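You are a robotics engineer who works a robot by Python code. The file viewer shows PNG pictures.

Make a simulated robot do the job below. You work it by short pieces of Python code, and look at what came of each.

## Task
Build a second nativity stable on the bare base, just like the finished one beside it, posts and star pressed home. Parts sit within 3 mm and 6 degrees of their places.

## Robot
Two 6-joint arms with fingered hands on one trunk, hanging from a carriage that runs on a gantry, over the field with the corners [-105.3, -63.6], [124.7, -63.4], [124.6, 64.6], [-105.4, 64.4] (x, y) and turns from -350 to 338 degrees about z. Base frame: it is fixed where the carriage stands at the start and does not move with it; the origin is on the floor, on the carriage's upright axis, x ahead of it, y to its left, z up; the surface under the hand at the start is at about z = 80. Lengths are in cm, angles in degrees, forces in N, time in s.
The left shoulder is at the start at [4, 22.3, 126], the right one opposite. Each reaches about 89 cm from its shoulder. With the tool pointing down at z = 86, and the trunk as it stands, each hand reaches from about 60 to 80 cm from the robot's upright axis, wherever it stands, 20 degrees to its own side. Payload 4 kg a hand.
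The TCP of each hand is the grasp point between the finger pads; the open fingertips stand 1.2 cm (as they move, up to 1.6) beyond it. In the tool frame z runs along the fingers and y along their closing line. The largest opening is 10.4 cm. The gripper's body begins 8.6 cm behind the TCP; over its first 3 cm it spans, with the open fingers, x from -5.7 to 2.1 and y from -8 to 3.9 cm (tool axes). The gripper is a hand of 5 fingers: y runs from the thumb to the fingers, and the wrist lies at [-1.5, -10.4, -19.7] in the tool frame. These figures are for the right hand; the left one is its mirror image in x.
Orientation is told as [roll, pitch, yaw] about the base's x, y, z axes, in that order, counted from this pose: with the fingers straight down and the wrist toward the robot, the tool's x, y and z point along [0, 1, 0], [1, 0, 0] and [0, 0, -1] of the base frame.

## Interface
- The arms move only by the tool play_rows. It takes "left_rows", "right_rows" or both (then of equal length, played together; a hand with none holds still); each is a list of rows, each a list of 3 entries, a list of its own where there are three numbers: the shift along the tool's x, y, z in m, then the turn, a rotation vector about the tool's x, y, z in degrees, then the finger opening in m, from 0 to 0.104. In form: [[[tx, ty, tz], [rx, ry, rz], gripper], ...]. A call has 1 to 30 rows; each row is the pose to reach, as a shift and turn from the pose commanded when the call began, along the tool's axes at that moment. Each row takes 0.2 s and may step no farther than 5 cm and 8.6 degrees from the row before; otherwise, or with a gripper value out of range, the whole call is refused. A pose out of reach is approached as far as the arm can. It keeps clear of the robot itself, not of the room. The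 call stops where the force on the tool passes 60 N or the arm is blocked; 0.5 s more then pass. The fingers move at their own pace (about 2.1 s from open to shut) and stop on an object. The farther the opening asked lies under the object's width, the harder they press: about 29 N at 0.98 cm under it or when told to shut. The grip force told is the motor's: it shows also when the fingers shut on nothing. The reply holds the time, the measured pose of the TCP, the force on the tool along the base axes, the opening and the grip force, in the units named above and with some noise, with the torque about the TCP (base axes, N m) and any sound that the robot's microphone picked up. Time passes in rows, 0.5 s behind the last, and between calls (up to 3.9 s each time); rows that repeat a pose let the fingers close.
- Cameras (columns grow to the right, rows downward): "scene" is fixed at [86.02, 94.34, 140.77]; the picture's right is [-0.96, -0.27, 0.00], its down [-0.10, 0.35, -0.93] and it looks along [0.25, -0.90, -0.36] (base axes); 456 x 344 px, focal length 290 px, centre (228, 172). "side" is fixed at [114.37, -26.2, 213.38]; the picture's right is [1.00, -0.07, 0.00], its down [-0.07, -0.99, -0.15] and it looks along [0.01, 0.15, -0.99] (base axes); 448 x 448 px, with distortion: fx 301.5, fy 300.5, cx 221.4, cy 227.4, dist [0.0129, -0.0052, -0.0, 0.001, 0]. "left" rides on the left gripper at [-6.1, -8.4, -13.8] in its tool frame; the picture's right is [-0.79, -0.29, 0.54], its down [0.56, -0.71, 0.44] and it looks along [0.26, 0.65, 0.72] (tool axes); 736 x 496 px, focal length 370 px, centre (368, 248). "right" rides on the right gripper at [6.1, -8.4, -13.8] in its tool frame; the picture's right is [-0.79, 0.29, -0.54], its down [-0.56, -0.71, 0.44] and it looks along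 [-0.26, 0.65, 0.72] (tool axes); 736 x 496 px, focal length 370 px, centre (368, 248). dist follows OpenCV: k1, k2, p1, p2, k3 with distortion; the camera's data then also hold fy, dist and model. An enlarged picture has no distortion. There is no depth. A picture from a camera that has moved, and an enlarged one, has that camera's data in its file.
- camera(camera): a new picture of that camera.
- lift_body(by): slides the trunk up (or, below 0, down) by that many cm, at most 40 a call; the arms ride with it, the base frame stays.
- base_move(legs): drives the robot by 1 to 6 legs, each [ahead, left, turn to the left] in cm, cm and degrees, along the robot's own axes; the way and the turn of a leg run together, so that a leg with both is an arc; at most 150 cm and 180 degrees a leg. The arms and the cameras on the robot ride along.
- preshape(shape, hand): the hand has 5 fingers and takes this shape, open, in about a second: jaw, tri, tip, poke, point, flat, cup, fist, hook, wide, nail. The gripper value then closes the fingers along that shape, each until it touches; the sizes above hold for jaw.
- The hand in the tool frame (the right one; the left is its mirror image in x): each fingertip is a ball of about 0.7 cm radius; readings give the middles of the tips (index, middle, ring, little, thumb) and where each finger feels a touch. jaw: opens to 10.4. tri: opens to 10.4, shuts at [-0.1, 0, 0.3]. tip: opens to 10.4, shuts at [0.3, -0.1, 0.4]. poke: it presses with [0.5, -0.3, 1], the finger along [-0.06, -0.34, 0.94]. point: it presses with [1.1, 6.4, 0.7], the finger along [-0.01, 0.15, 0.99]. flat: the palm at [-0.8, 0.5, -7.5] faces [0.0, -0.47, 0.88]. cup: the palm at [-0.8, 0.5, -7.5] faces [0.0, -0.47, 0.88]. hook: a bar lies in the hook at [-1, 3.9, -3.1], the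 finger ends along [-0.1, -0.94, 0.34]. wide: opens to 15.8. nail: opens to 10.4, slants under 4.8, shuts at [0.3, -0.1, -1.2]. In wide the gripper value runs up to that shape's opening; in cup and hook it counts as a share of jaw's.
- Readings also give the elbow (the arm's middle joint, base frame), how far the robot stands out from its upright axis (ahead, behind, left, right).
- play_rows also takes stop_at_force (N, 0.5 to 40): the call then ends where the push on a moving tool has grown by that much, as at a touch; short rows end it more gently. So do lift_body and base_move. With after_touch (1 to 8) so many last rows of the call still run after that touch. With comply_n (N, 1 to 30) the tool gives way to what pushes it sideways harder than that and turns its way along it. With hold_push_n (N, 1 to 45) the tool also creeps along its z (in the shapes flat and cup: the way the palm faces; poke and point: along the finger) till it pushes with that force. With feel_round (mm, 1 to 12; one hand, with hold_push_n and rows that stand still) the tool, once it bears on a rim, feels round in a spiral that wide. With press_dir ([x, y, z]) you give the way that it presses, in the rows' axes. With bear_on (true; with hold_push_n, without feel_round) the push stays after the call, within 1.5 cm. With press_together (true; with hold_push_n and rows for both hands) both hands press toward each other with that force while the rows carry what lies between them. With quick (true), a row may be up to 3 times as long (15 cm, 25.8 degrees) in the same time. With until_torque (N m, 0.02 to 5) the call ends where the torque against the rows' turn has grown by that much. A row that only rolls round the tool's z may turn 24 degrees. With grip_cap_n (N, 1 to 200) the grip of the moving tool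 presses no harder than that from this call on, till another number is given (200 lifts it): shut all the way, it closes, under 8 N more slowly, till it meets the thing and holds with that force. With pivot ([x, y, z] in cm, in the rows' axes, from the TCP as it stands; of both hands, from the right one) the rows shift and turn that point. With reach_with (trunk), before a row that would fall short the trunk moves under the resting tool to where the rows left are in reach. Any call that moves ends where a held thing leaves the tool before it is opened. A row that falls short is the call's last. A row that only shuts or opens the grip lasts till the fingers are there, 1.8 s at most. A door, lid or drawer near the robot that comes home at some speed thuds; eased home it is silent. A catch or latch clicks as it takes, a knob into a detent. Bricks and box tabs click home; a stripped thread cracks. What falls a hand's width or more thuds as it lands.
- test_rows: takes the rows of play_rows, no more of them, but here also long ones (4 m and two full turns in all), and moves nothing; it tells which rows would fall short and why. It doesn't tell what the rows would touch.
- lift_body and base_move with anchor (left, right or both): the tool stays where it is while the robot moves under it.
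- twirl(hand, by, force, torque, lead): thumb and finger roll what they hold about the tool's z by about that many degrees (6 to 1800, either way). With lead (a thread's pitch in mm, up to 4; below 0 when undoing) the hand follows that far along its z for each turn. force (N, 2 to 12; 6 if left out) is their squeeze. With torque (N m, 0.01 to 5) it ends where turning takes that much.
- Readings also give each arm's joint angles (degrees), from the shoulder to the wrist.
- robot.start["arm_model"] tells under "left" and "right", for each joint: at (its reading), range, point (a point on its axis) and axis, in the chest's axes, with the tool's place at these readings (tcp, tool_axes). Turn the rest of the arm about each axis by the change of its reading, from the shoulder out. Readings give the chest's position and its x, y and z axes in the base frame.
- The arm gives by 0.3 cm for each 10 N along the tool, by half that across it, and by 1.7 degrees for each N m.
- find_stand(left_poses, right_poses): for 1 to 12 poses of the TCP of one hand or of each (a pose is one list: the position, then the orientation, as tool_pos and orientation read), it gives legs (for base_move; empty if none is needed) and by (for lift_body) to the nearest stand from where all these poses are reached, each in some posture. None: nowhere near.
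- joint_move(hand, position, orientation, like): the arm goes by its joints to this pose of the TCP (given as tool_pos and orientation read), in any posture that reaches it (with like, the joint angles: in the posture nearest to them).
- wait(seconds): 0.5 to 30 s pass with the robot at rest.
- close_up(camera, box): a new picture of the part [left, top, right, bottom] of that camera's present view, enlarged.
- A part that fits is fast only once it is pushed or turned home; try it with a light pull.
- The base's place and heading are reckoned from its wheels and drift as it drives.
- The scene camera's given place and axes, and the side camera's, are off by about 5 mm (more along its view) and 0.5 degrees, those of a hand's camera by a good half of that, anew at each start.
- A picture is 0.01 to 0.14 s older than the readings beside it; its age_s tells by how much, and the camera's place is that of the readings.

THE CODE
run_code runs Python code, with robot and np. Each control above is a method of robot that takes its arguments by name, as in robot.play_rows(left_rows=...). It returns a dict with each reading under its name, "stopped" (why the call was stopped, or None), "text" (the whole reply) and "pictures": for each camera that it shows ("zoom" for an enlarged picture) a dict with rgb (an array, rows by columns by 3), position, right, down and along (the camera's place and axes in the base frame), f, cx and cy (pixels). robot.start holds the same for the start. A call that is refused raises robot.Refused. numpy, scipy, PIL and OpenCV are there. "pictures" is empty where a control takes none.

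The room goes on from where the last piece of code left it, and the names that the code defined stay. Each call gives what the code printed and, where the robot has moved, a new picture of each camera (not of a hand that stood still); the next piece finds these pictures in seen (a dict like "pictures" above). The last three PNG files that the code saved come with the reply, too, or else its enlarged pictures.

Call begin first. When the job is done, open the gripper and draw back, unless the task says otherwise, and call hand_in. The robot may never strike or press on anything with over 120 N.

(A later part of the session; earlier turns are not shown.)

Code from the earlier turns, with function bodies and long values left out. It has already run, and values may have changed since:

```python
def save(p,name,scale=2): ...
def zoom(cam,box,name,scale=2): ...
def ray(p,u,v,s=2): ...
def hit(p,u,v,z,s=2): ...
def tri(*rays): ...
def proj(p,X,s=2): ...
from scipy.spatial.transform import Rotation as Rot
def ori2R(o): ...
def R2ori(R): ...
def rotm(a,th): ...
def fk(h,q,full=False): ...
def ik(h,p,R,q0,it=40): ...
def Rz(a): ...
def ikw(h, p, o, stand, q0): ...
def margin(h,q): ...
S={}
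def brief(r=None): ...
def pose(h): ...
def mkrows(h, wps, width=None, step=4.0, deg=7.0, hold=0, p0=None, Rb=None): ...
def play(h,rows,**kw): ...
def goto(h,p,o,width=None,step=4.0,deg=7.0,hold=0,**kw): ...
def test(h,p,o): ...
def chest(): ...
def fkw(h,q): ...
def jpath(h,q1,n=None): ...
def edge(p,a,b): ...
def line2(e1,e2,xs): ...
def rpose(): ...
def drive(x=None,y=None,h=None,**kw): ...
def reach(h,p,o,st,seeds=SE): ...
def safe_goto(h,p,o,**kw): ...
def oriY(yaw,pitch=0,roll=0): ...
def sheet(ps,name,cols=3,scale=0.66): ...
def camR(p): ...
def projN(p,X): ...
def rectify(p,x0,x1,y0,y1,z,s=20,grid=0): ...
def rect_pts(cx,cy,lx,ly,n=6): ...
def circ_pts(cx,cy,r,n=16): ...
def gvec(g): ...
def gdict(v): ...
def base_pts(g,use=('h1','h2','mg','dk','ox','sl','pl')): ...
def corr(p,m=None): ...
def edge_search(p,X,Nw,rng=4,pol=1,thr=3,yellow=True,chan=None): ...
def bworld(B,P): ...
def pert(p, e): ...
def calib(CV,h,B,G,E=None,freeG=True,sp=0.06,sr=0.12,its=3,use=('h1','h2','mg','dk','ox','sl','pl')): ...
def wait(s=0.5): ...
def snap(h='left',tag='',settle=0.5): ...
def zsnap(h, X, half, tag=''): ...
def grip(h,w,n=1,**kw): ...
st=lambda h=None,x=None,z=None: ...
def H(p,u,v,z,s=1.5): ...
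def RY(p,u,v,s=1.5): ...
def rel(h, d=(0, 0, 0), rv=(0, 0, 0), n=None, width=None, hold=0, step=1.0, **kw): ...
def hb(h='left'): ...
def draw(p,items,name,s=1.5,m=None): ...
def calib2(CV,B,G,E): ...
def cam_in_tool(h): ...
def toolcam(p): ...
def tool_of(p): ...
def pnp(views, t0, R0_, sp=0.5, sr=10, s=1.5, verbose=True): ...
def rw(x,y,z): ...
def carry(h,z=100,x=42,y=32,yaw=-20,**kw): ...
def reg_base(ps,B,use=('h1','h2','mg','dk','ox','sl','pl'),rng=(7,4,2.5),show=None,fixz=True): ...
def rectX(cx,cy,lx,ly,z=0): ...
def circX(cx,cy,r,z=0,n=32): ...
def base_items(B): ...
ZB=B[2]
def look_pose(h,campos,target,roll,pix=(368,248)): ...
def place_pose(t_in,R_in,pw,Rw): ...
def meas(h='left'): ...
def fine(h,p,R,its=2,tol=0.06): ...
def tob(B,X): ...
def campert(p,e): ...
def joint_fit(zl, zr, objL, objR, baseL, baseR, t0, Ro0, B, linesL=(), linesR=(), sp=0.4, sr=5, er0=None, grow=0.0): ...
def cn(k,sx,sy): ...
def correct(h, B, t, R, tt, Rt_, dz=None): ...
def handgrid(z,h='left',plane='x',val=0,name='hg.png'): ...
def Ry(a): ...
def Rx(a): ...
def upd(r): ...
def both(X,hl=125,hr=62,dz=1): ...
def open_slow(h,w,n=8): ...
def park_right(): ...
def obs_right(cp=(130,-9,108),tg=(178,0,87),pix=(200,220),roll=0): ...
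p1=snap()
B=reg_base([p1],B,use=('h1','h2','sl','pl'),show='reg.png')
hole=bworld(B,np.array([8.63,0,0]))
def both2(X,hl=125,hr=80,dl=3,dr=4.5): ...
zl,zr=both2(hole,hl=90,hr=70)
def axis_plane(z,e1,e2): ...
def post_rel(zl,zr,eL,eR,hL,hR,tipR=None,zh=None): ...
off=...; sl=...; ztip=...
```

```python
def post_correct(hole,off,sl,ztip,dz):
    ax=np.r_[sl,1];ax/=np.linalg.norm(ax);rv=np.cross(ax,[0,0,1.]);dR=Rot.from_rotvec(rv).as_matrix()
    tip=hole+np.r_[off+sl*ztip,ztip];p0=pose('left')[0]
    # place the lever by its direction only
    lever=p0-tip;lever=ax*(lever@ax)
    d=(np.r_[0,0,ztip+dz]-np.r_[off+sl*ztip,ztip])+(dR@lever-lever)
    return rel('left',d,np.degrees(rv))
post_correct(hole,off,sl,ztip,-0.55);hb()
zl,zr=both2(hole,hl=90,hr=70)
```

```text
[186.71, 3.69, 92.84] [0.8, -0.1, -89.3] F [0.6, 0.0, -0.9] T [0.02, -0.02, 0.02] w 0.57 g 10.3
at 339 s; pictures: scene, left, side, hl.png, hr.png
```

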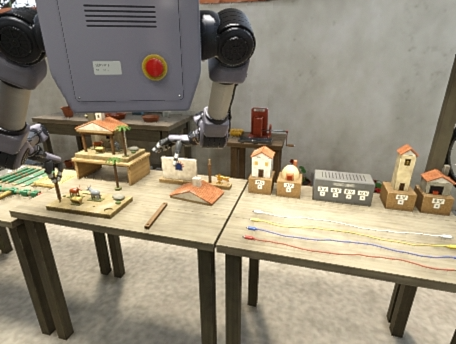

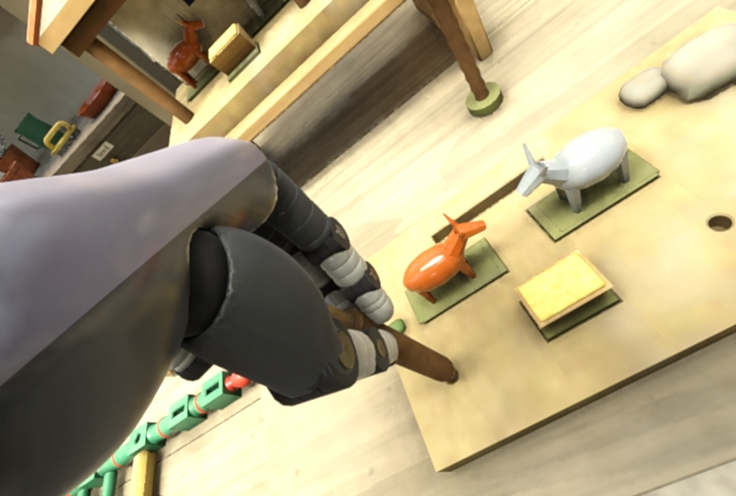

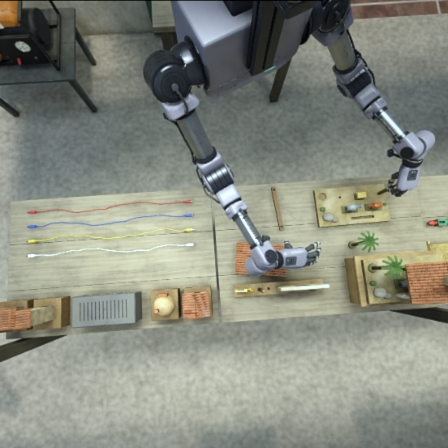

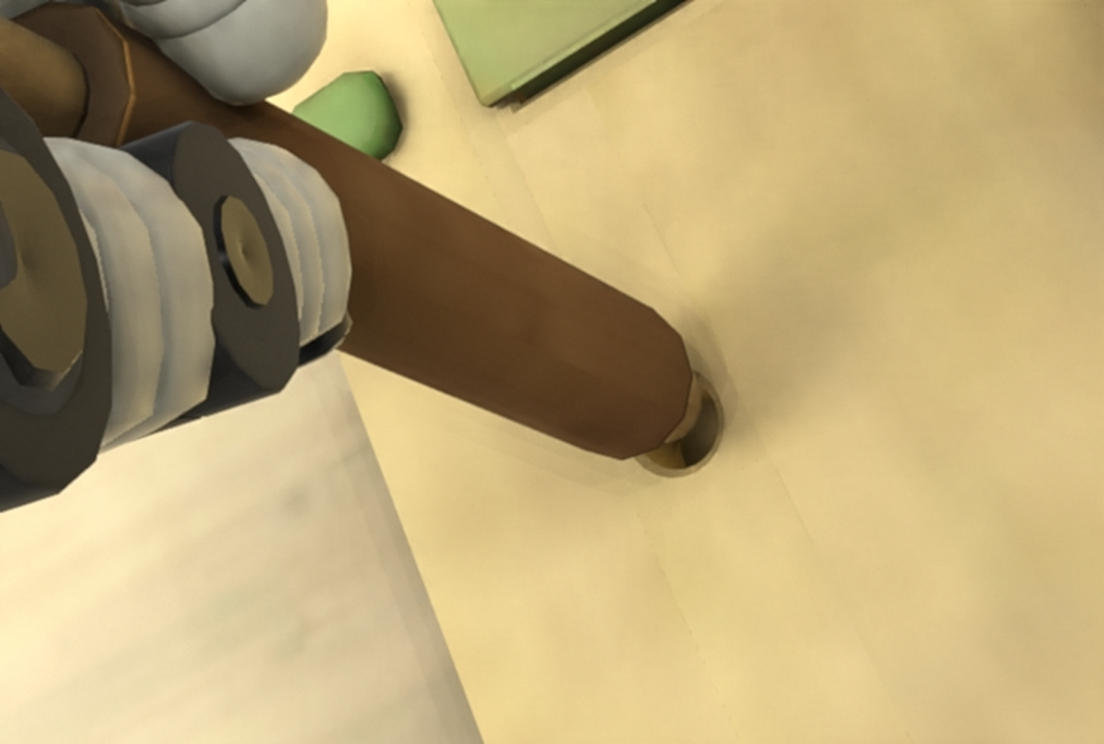

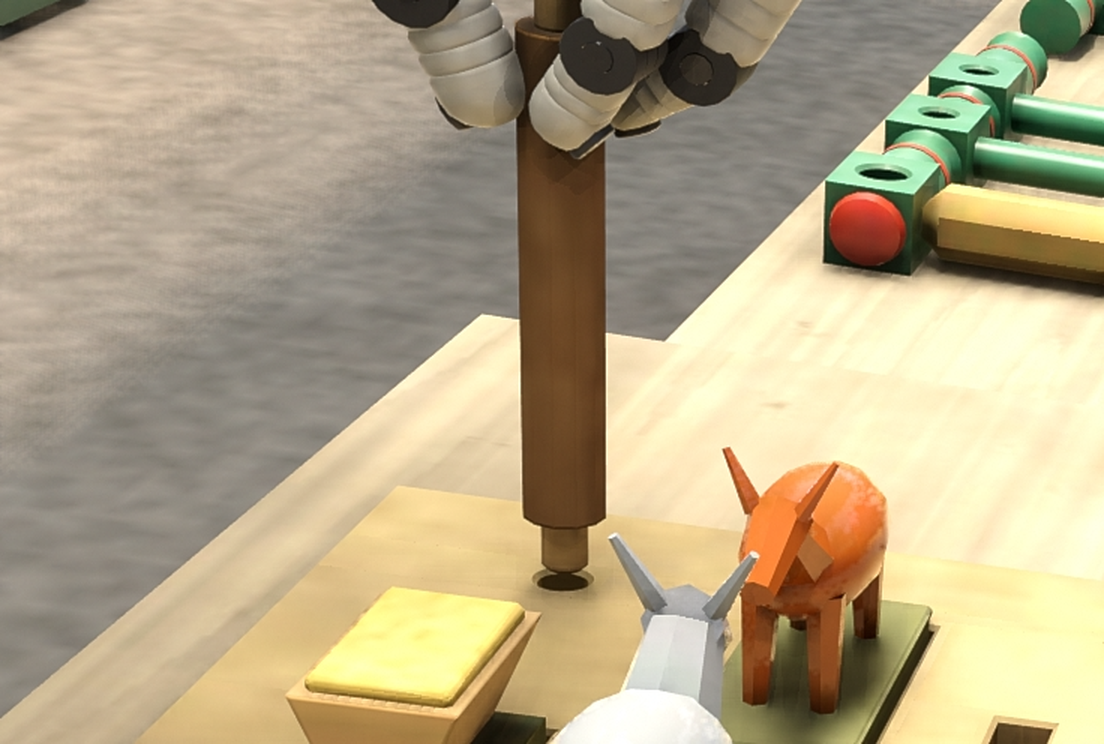

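```python
off,sl,ztip=post_rel(zl,zr,(((268,102),(651,307)),((341,350),(586,451))),(((518,170),(524,515)),((606,170),(606,515))),(671,423),(562,578),(565,564))
```

```text
holes [array([187.51,   3.72,  81.87]), array([187.56,   3.71,  81.87])] 
 axis at hole level [-0.15 -0.13] slope deg [ 0.12 -0.07]
 tip [-0.15 -0.12  0.4 ]
at 339 s; pictures: none, as the robot has not moved
```

```python
rel('left',[0.14,0.12,0]);hb()
r=rel('left',[0,0,-1.2],n=14,stop_at_force=3);hb()
zl,zr=both2(hole,hl=90,hr=70);hb()
```

```text
[186.99, 3.88, 92.79] [0.8, -0.1, -89.3] F [0.6, 0.4, 0.3] T [0.02, 0.0, -0.02] w 0.57 g 9.9
[186.84, 3.65, 91.69] [0.8, -0.1, -89.4] F [-0.2, 0.2, 0.2] T [0.03, -0.02, 0.03] w 0.75 g 9.9
[186.83, 3.65, 91.69] [0.8, -0.1, -89.3] F [-0.5, 0.8, 0.2] T [0.01, -0.01, -0.01] w 0.75 g 9.8
at 343 s; pictures: scene, left, side, hl.png, hr.png
```

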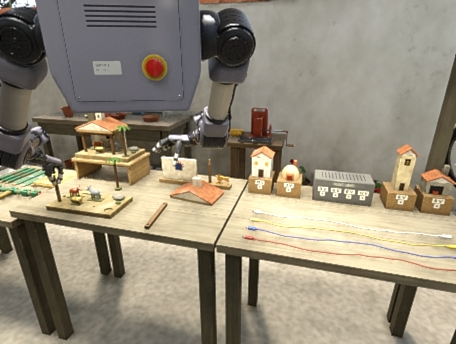

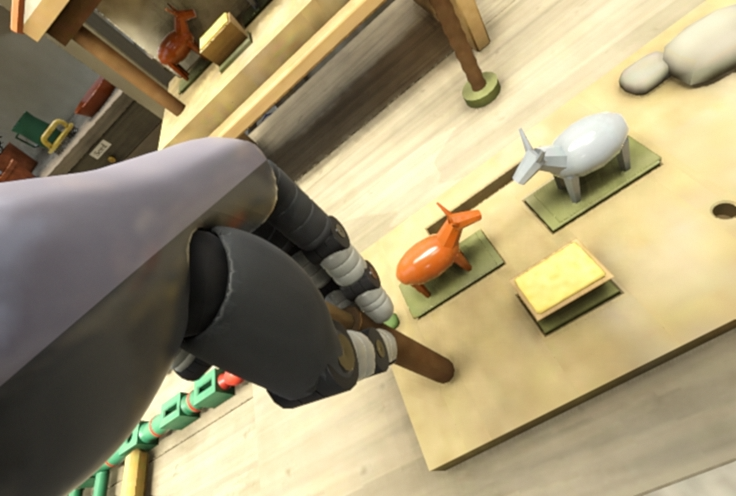

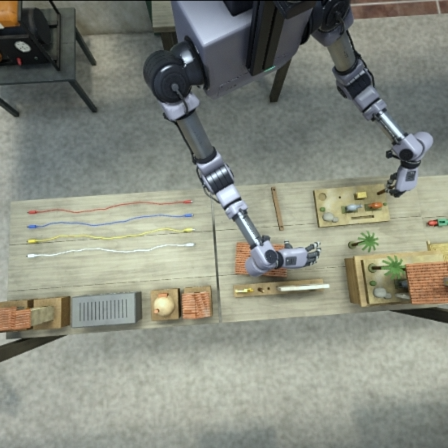

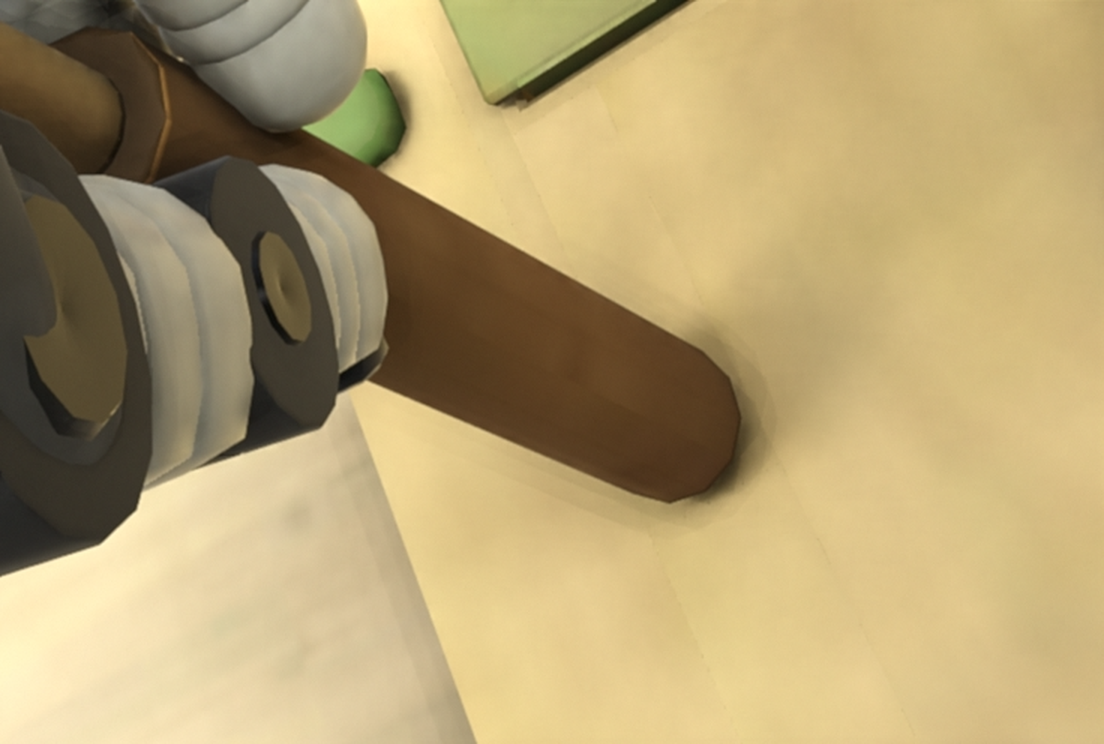

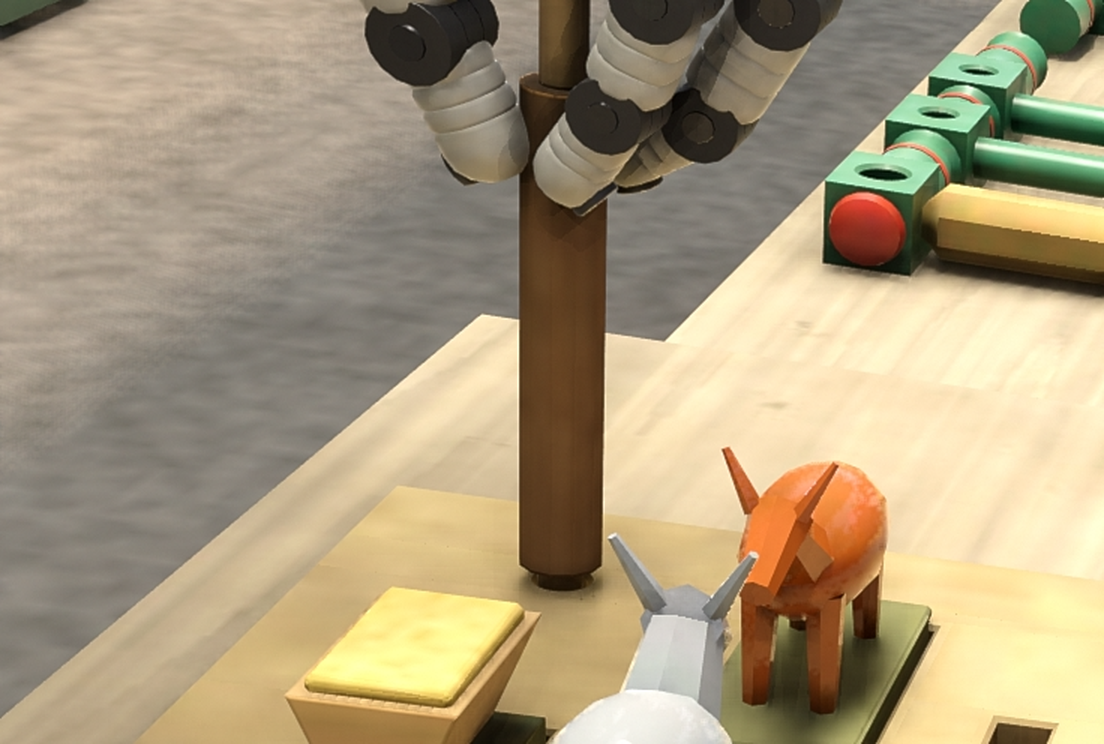

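```python
for i in range(4):
    r=rel('left',[0,0,-0.15],n=3,stop_at_force=10,hold=2);hb()
    if r['stopped'] or S['left_wrist_force'][2]>8: break
print(r['text'])
zl,zr=both2(hole,hl=90,hr=70);hb()
```

```text
[186.91, 3.84, 91.58] [0.8, -0.1, -89.3] F [-0.5, -1.1, -0.1] T [-0.01, -0.03, 0.01] w 0.75 g 10.2
[186.86, 3.74, 91.39] [0.8, -0.1, -89.3] F [-0.4, -1.0, -0.4] T [-0.02, 0.0, 0.03] w 0.75 g 10.5
[187.06, 3.7, 91.23] [0.8, -0.1, -89.3] F [-0.3, -1.1, 1.1] T [-0.02, -0.02, 0.05] w 0.76 g 9.9
[187.09, 3.7, 91.21] [0.8, -0.1, -89.3] F [-1.0, -0.4, 2.3] T [0.0, 0.0, -0.02] w 0.76 g 9.9
time: 347.7
left_tool_pos: [187.09, 3.7, 91.21]
left_orientation: [0.8, -0.1, -89.3]
left_wrist_force: [-1.0, -0.4, 2.3]
left_mean force: [-0.23, 0.22, 2.81]
left_torque: [0.0, 0.0, -0.02]
left_width: 0.76
left_grip_force: 9.9
left_shape: tri
left_fingertips: [[-0.66, 0.58, 0.26], [0.97, 1.14, 0.31], [2.63, -0.41, -6.53], [4.25, -0.68, -7.1], [0.01, -1.21, 0.23]]
left_touch: [[-0.06, 0.27, 0.45], [0.81, 0.76, 0.27], -, -, [0.21, -0.76, 0.26]]
left_joint angles: [16.7, 28.1, 0.0, 68.5, 49.2, -57.0, -40.4]
left_elbow: [165.12, 35.52, 117.43]
right_tool_pos: [146.05, -17.63, 99.94]
right_orientation: [31.0, -23.9, -15.7]
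right_wrist_force: [-0.2, 0.0, -0.2]
right_mean force: [0.07, 0.39, 0.16]
right_torque: [-0.05, -0.01, 0.01]
right_width: 10.37
right_grip_force: 0.1
right_shape: jaw
right_fingertips: [[1.09, 5.78, 0.3], [-0.92, 5.91, 0.39], [-3.04, 5.93, -0.01], [-5.48, 5.52, -1.84], [0.05, -5.9, 0.16]]
right_joint angles: [30.7, -5.2, 0.0, 61.9, 61.7, -76.9, -50.8]
right_elbow: [115.65, 4.82, 117.5]
left joints allow a turn about the tool's z of: [40.0, -140.0]
trunk travel left (down, up): [-62.9, 17.1]
robot x, y, heading: [123.3, 34.48, -66.0]
stands out: [65.7, 9.4, 56.0, 28.3]
chest position: [123.49, 34.56, 145.49]
chest axes: [[0.4025, -0.9154, 0.0001], [0.9154, 0.4025, 0.0001], [-0.0001, 0.0001, 1.0]]
stops so far: 7
[187.08, 3.7, 91.2] [0.8, -0.1, -89.3] F [-0.7, 1.6, 2.8] T [0.0, 0.0, 0.02] w 0.76 g 10.0
at 348 s; pictures: scene, left, side, hl.png, hr.png
```

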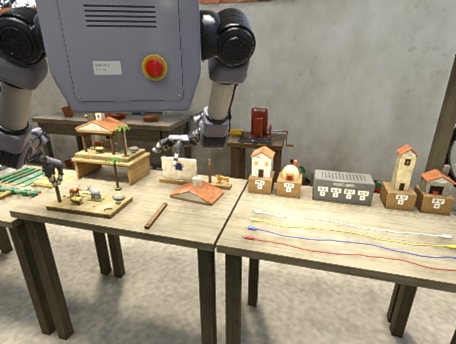

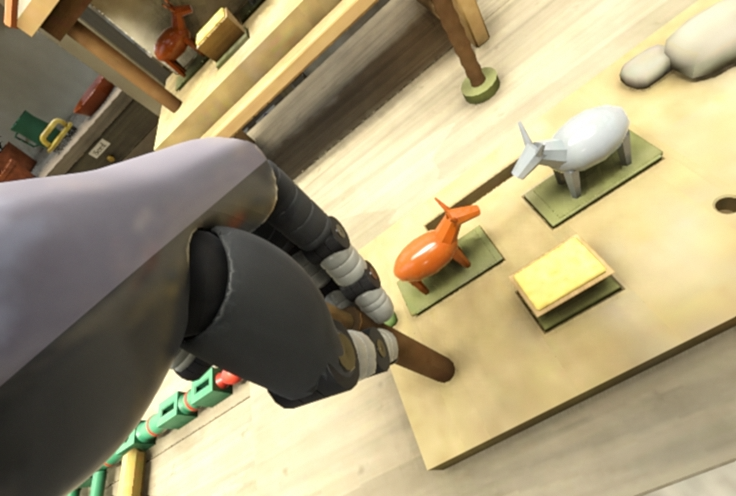

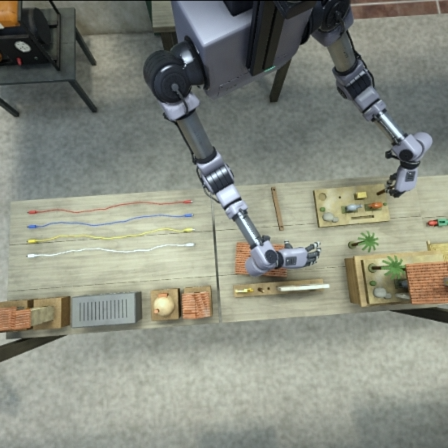

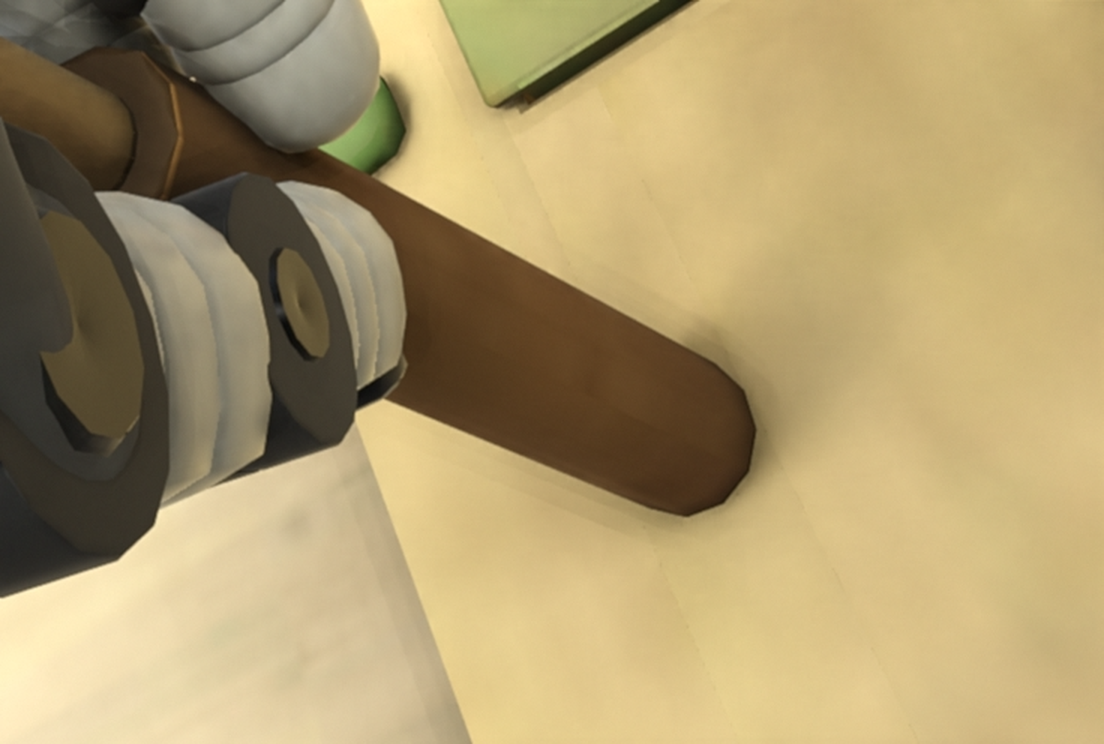

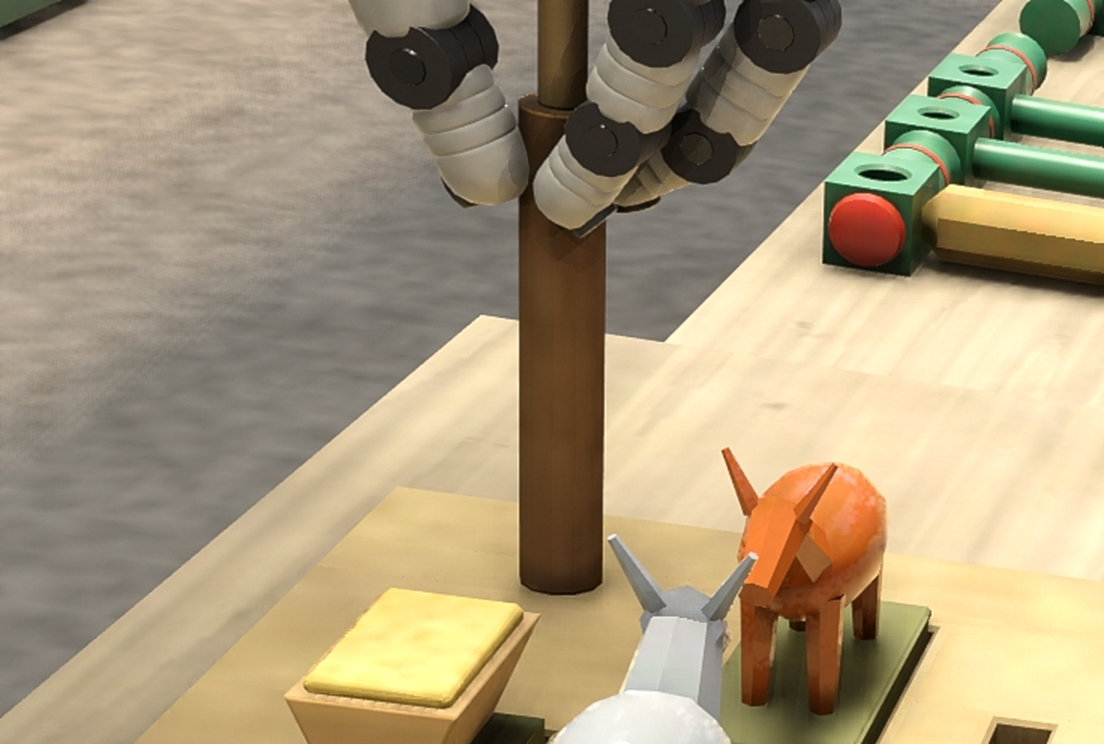

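```python
def extra(r):
    for l in r['text'].split('\n'):
        if any(w in l.lower() for w in('sound','click','thud','crack','heard','micro','snap','push','left the','slip','slid')): print('  >>',l)
r=grip('left',0.0,4,grip_cap_n=25);hb();extra(r)
for i in range(8):
    r=rel('left',[0,0,-0.12],n=2,hold=2);print(S['left_tool_pos'],S.get('left_mean force'),S['left_grip_force'],S['left_touch'][4]);extra(r)
    if r['stopped'] or S['left_mean force'][2]>19: break
zl,zr=both2(hole,hl=90,hr=70);hb()
```

```text
[186.89, 3.73, 91.22] [0.8, -0.1, -89.3] F [-2.4, 1.0, 3.8] T [-0.06, 0.02, 0.04] w 0.53 g 25.3
  >> heard: snap
[186.91, 3.71, 91.19] [-3.41, 2.38, 7.89] 24.9 [0.15, -0.69, 0.09]
[186.91, 3.7, 91.18] [-3.62, 3.59, 10.23] 24.9 [0.21, -0.72, 0.21]
[186.96, 3.75, 91.09] [-4.63, 4.32, 12.98] 25.3 [0.17, -0.67, 0.18]
[186.97, 3.74, 91.07] [-6.07, 4.94, 14.99] 25.0 [0.23, -0.67, 0.17]
[186.97, 3.74, 91.06] [-5.38, 4.93, 14.85] 25.2 [0.2, -0.7, 0.22]
[186.91, 3.65, 91.21] [-5.9, 5.44, 16.9] 24.4 [0.11, -0.62, 0.18]
[186.91, 3.62, 91.19] [-6.97, 5.37, 19.83] 24.8 [0.13, -0.65, 0.19]
[186.91, 3.62, 91.19] [0.9, -0.3, -89.3] F [-6.5, 5.5, 20.3] T [-0.03, -0.01, -0.01] w 0.59 g 25.3
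at 356 s; pictures: scene, side, hl.png, hr.png
```

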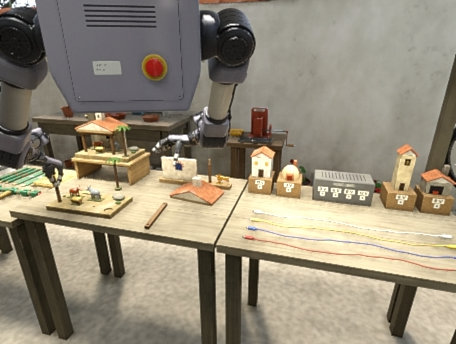

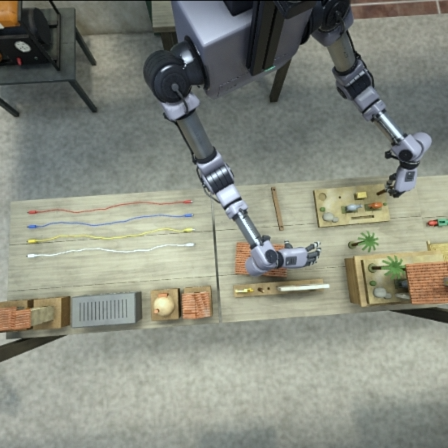

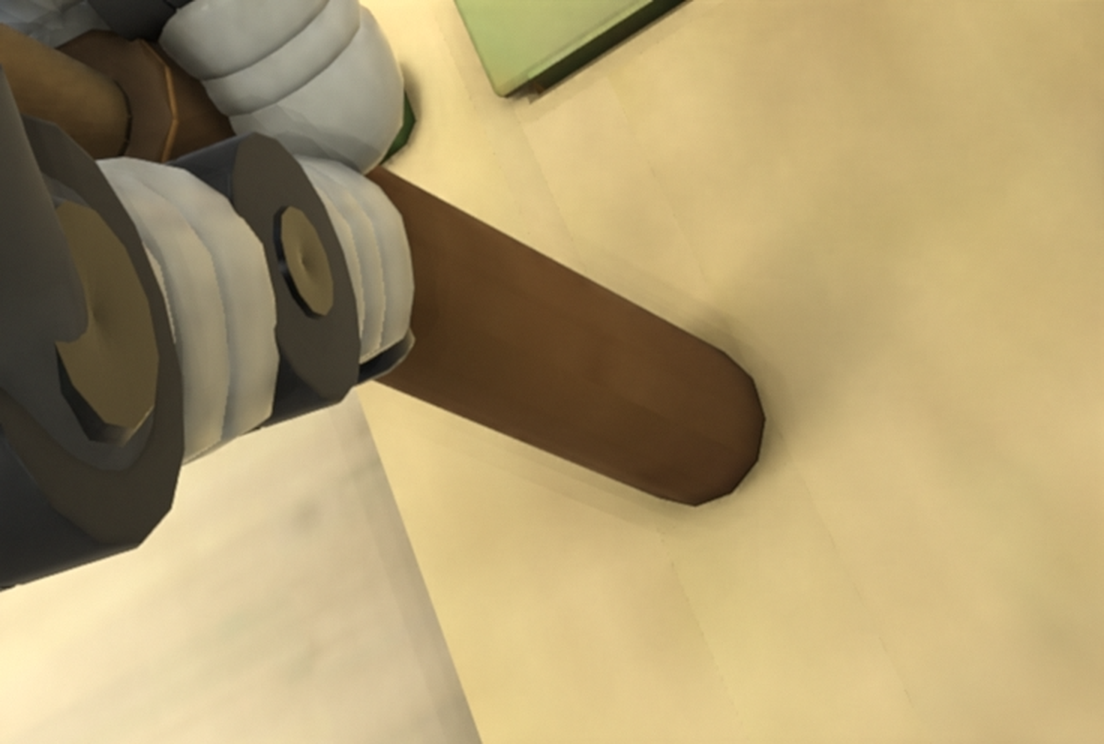

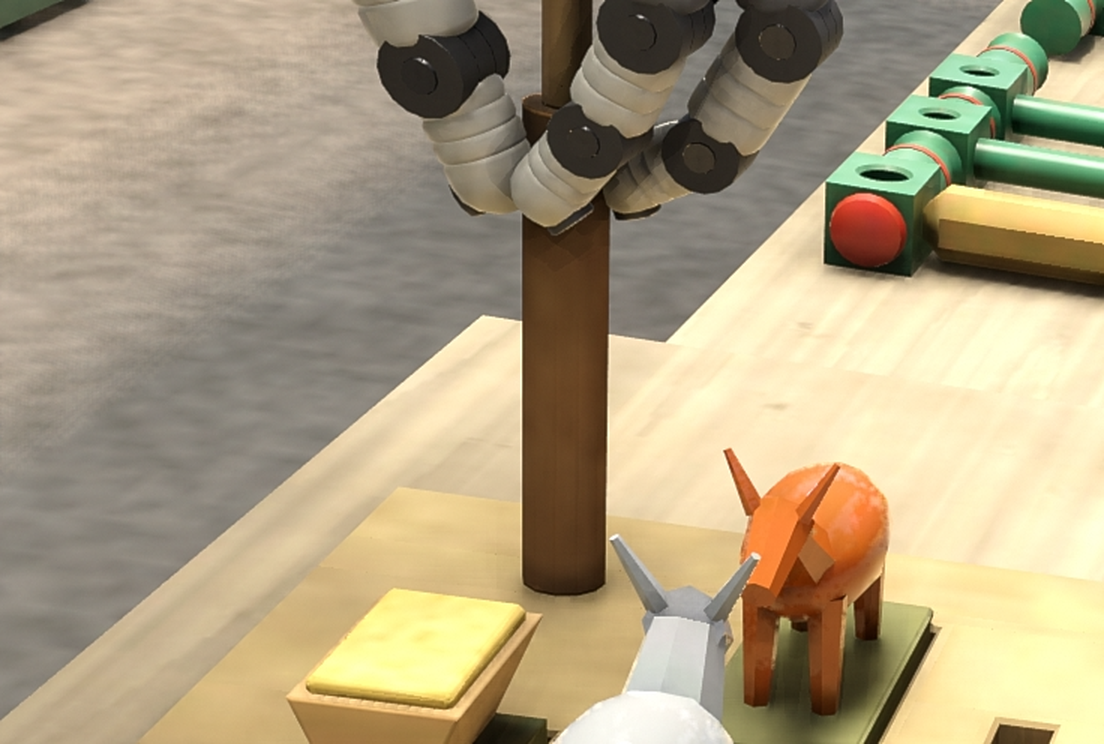

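```python
for i in range(14):
    f=S['left_mean force'][2] if i else 20
    r=rel('left',[0,0,0.2 if f>8 else 0.07],n=1,hold=3);print(S['left_tool_pos'],S.get('left_mean force'));extra(r)
    if S['left_mean force'][2]<-1.0: break
r=open_slow('left',0.04);extra(r);hb()
rel('left',[0,0,7],step=1)
zl,zr=both2(hole,hl=120,hr=80);hb()
```

```text
[186.9, 3.64, 91.2] [-5.67, 4.38, 15.35]
[186.89, 3.65, 91.21] [-4.14, 4.41, 11.4]
[186.88, 3.67, 91.23] [-3.13, 3.11, 8.49]
[186.87, 3.68, 91.25] [-1.99, 2.59, 4.22]
[186.89, 3.87, 91.19] [-0.91, 1.33, 1.46]
[186.89, 3.86, 91.19] [-1.2, 1.74, 0.93]
[186.88, 3.89, 91.24] [0.08, 0.41, -1.59]
[186.93, 3.86, 91.24] [0.8, -0.1, -89.2] F [0.5, 0.7, 0.6] T [-0.02, 0.01, -0.04] w 3.95 g 0.0
[186.82, 3.85, 98.36] [0.8, -0.1, -89.2] F [-0.3, -0.3, 0.1] T [0.0, 0.02, 0.0] w 3.95 g 0.2
at 368 s; pictures: scene, left, side, hl.png, hr.png
```

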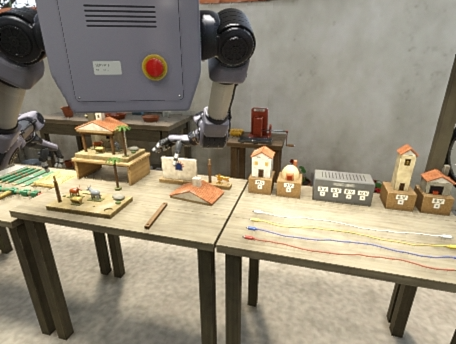

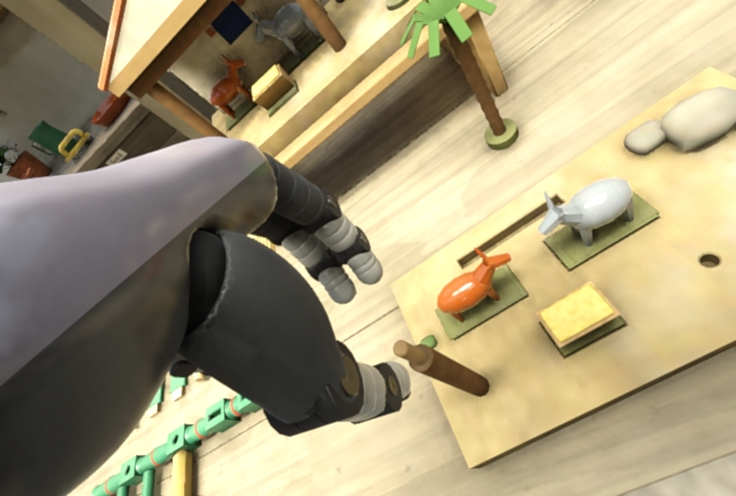

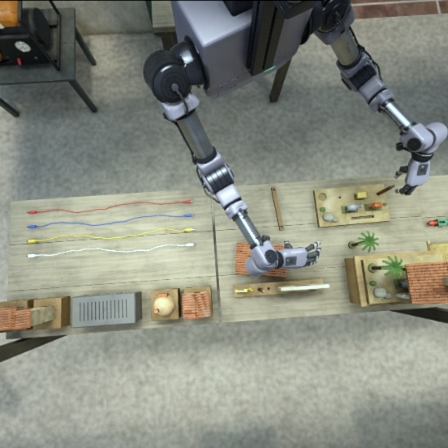

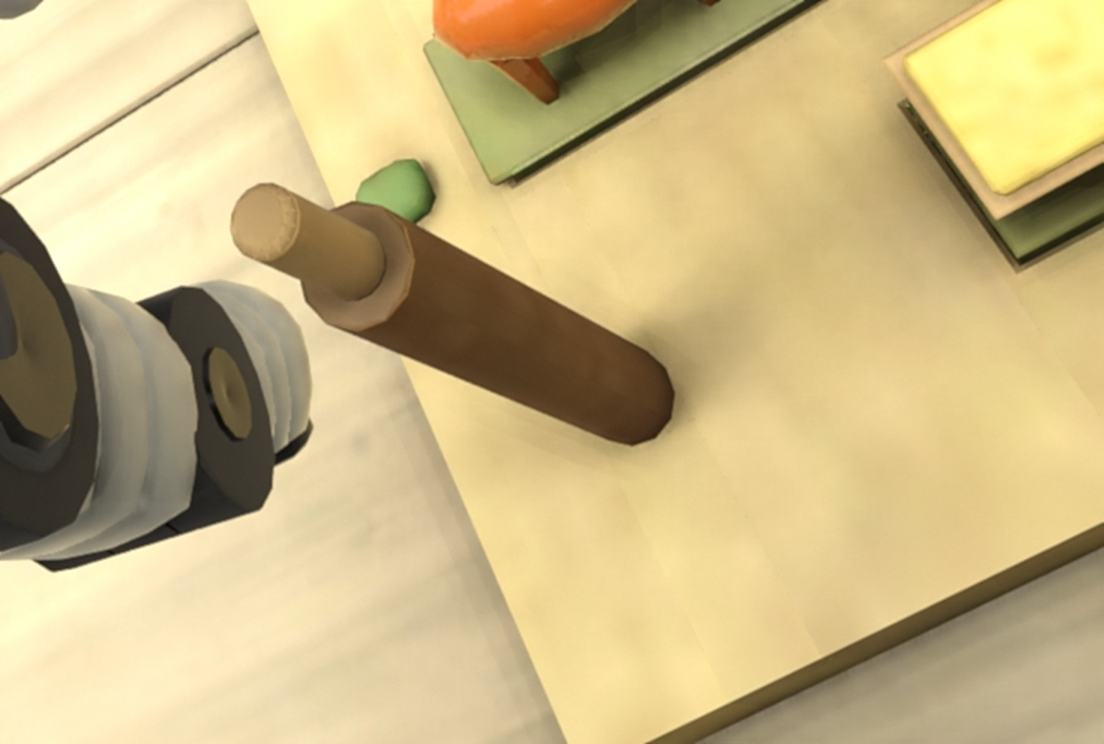

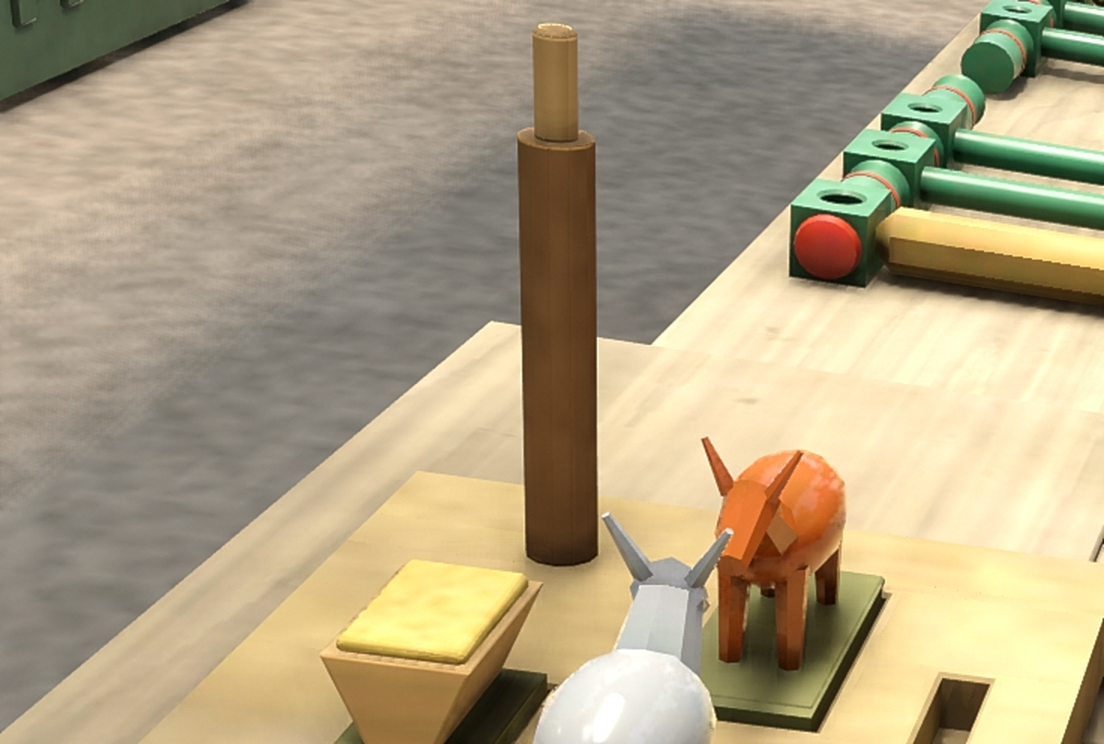

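```python
park_right()
carry('left',z=106,x=46)
drive(h=-112)
Rg=ori2R([0,0,-89]);P2=np.array([130.68,-34.33,91.1]);pg=P2-Rg@np.array([0.12,-0.05,0])
safe_goto('left',pg+[0,0,10],Rg,width=0.04)
safe_goto('left',pg+[0,0,5.5],Rg);snap();zq=zsnap('left',P2,150,'q0')
```

```text
drive -> [ 123.49   34.56 -111.74] None
at 378 s; pictures: scene, right, left, side, q0.png
```

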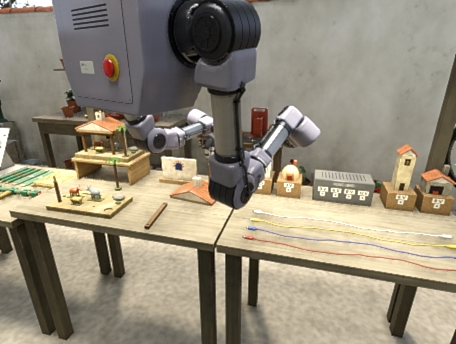

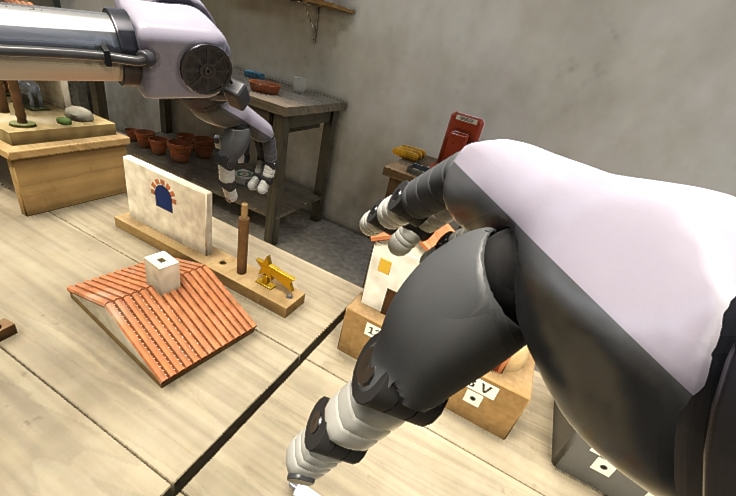

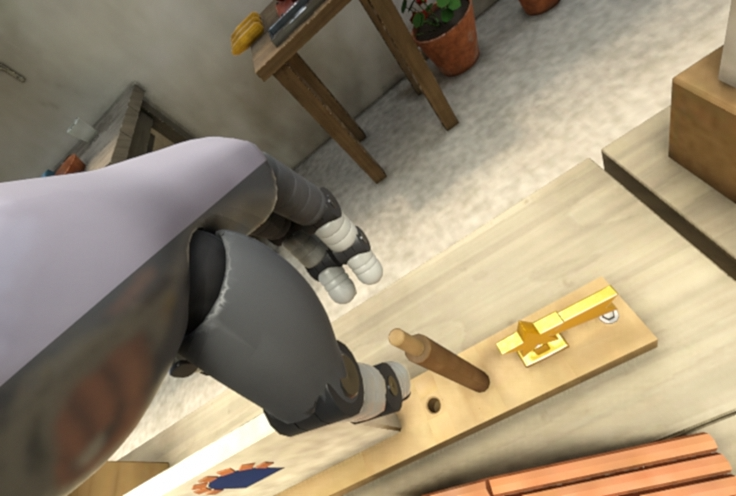

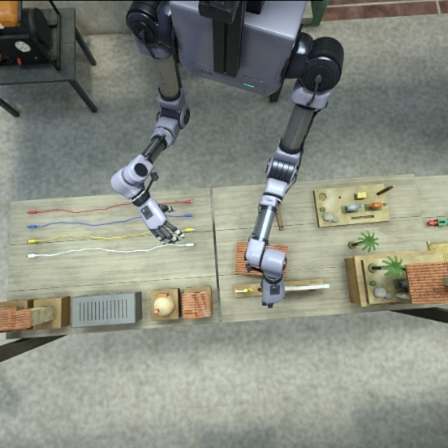

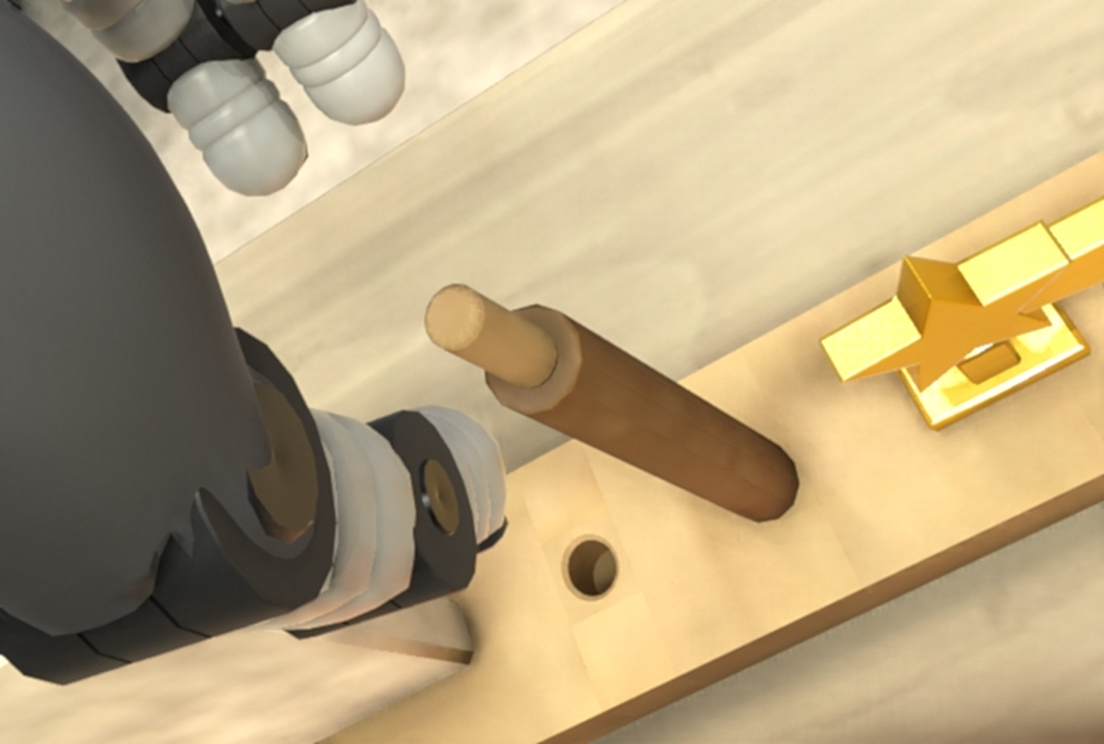

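```python
pt,Rt=tool_of(zq);sh=H(zq,534,360,91.85);tp=H(zq,455,318,94.2);print(sh,tp,pt)
d=(sh+tp)/2-Rg@np.array([0.15,-0.05,0])-pt;d[2]=91.1-pt[2];print(d)
rel('left',[d[0],d[1],0]);rel('left',[0,0,d[2]],step=0.5,stop_at_force=3);hb()
r=grip('left',0.0,8,grip_cap_n=10);hb();print(S.get('left_touch'),S['left_fingertips'])
rel('left',[0,0,2.5],step=0.25,stop_at_force=8);hb();print(S.get('left_touch'))
snap();snap('right',settle=0);q2_=zsnap('right',pose('left')[0]+[0,0,-4],95,'q2')
```

```text
[130.66 -34.33  91.85] [130.66 -34.32  94.2 ] [130.81 -34.41  96.55]
[-0.3   0.04 -5.45]
[130.3, -34.38, 91.12] [0.2, -0.2, -89.1] F [0.4, 0.4, -0.2] T [0.0, 0.02, 0.0] w 3.95 g 0.2
[130.29, -34.41, 91.16] [0.2, -0.3, -89.1] F [0.4, 0.6, 0.8] T [-0.03, 0.02, 0.03] w 0.77 g 6.9
[[-0.13, 0.19, 0.27], [0.8, 0.54, 0.29], None, None, [0.2, -0.89, 0.32]] [[-0.6, 0.47, 0.33], [1.0, 0.96, 0.25], [2.71, -0.56, -6.39], [4.24, -0.89, -6.78], [0.07, -1.36, 0.33]]
[130.31, -34.3, 93.6] [0.2, -0.3, -89.1] F [0.0, -0.9, -0.2] T [0.04, -0.04, -0.04] w 0.9 g 7.2
[[-0.02, 0.32, 0.31], [0.89, 0.61, 0.27], None, None, [0.17, -0.78, 0.29]]
at 387 s; pictures: scene, left, side, q2.png
```

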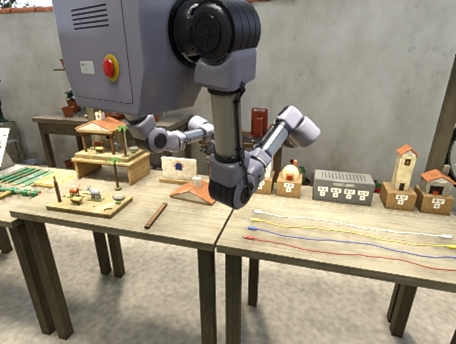

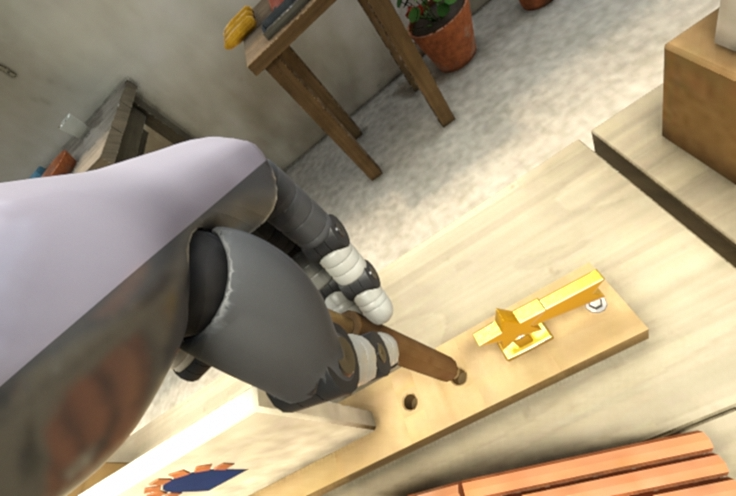

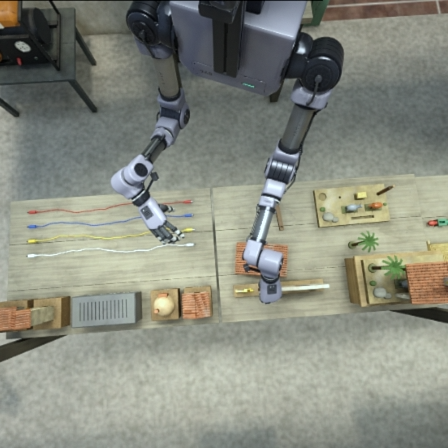

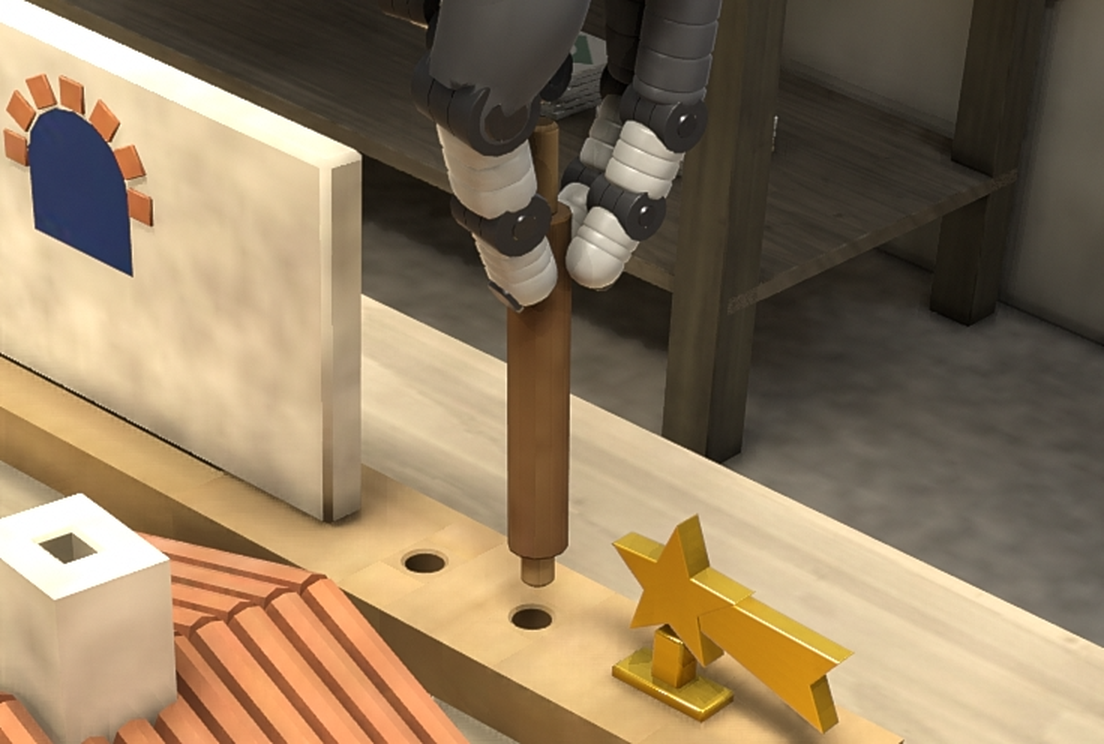

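```python
rel('left',[0,0,12],step=2)
carry('left',z=107,x=46,step=2.5)
drive(h=-67);hb()
obs_right(cp=(131,-10,108),tg=(176,3,87))
hole=bworld(B,np.array([-8.63,0,0]))
safe_goto('left',hole+[-0.4,0,10.3+5],[0,0,-89],step=2.5);p1=snap();hb()
B=reg_base([p1],B,use=('h1','sl','pl'),show='reg.png')
hole=bworld(B,np.array([-8.63,0,0]))
goto('left',hole+[-0.4,0,10.3+1.1],[0,0,-89],step=1,stop_at_force=3);hb()
zl,zr=both2(hole,hl=90,hr=85)
```

```text
drive -> [123.48  34.57 -66.54] None
[171.27, 4.97, 107.13] [0.0, 0.1, -86.6] F [0.6, -0.1, -0.5] T [0.05, 0.03, -0.04] w 0.73 g 7.5
[169.81, 3.25, 97.17] [-0.3, 0.2, -89.1] F [-0.3, -0.4, 0.0] T [0.03, 0.0, 0.0] w 0.75 g 6.8
base [178.83   3.47  81.87   0.78] n 41 med 0.37
[169.87, 3.35, 93.2] [0.3, -0.3, -89.1] F [0.1, 0.4, 0.4] T [-0.03, -0.01, -0.02] w 0.75 g 6.8
at 398 s; pictures: scene, right, left, side, reg.png, hl.png, hr.png
```

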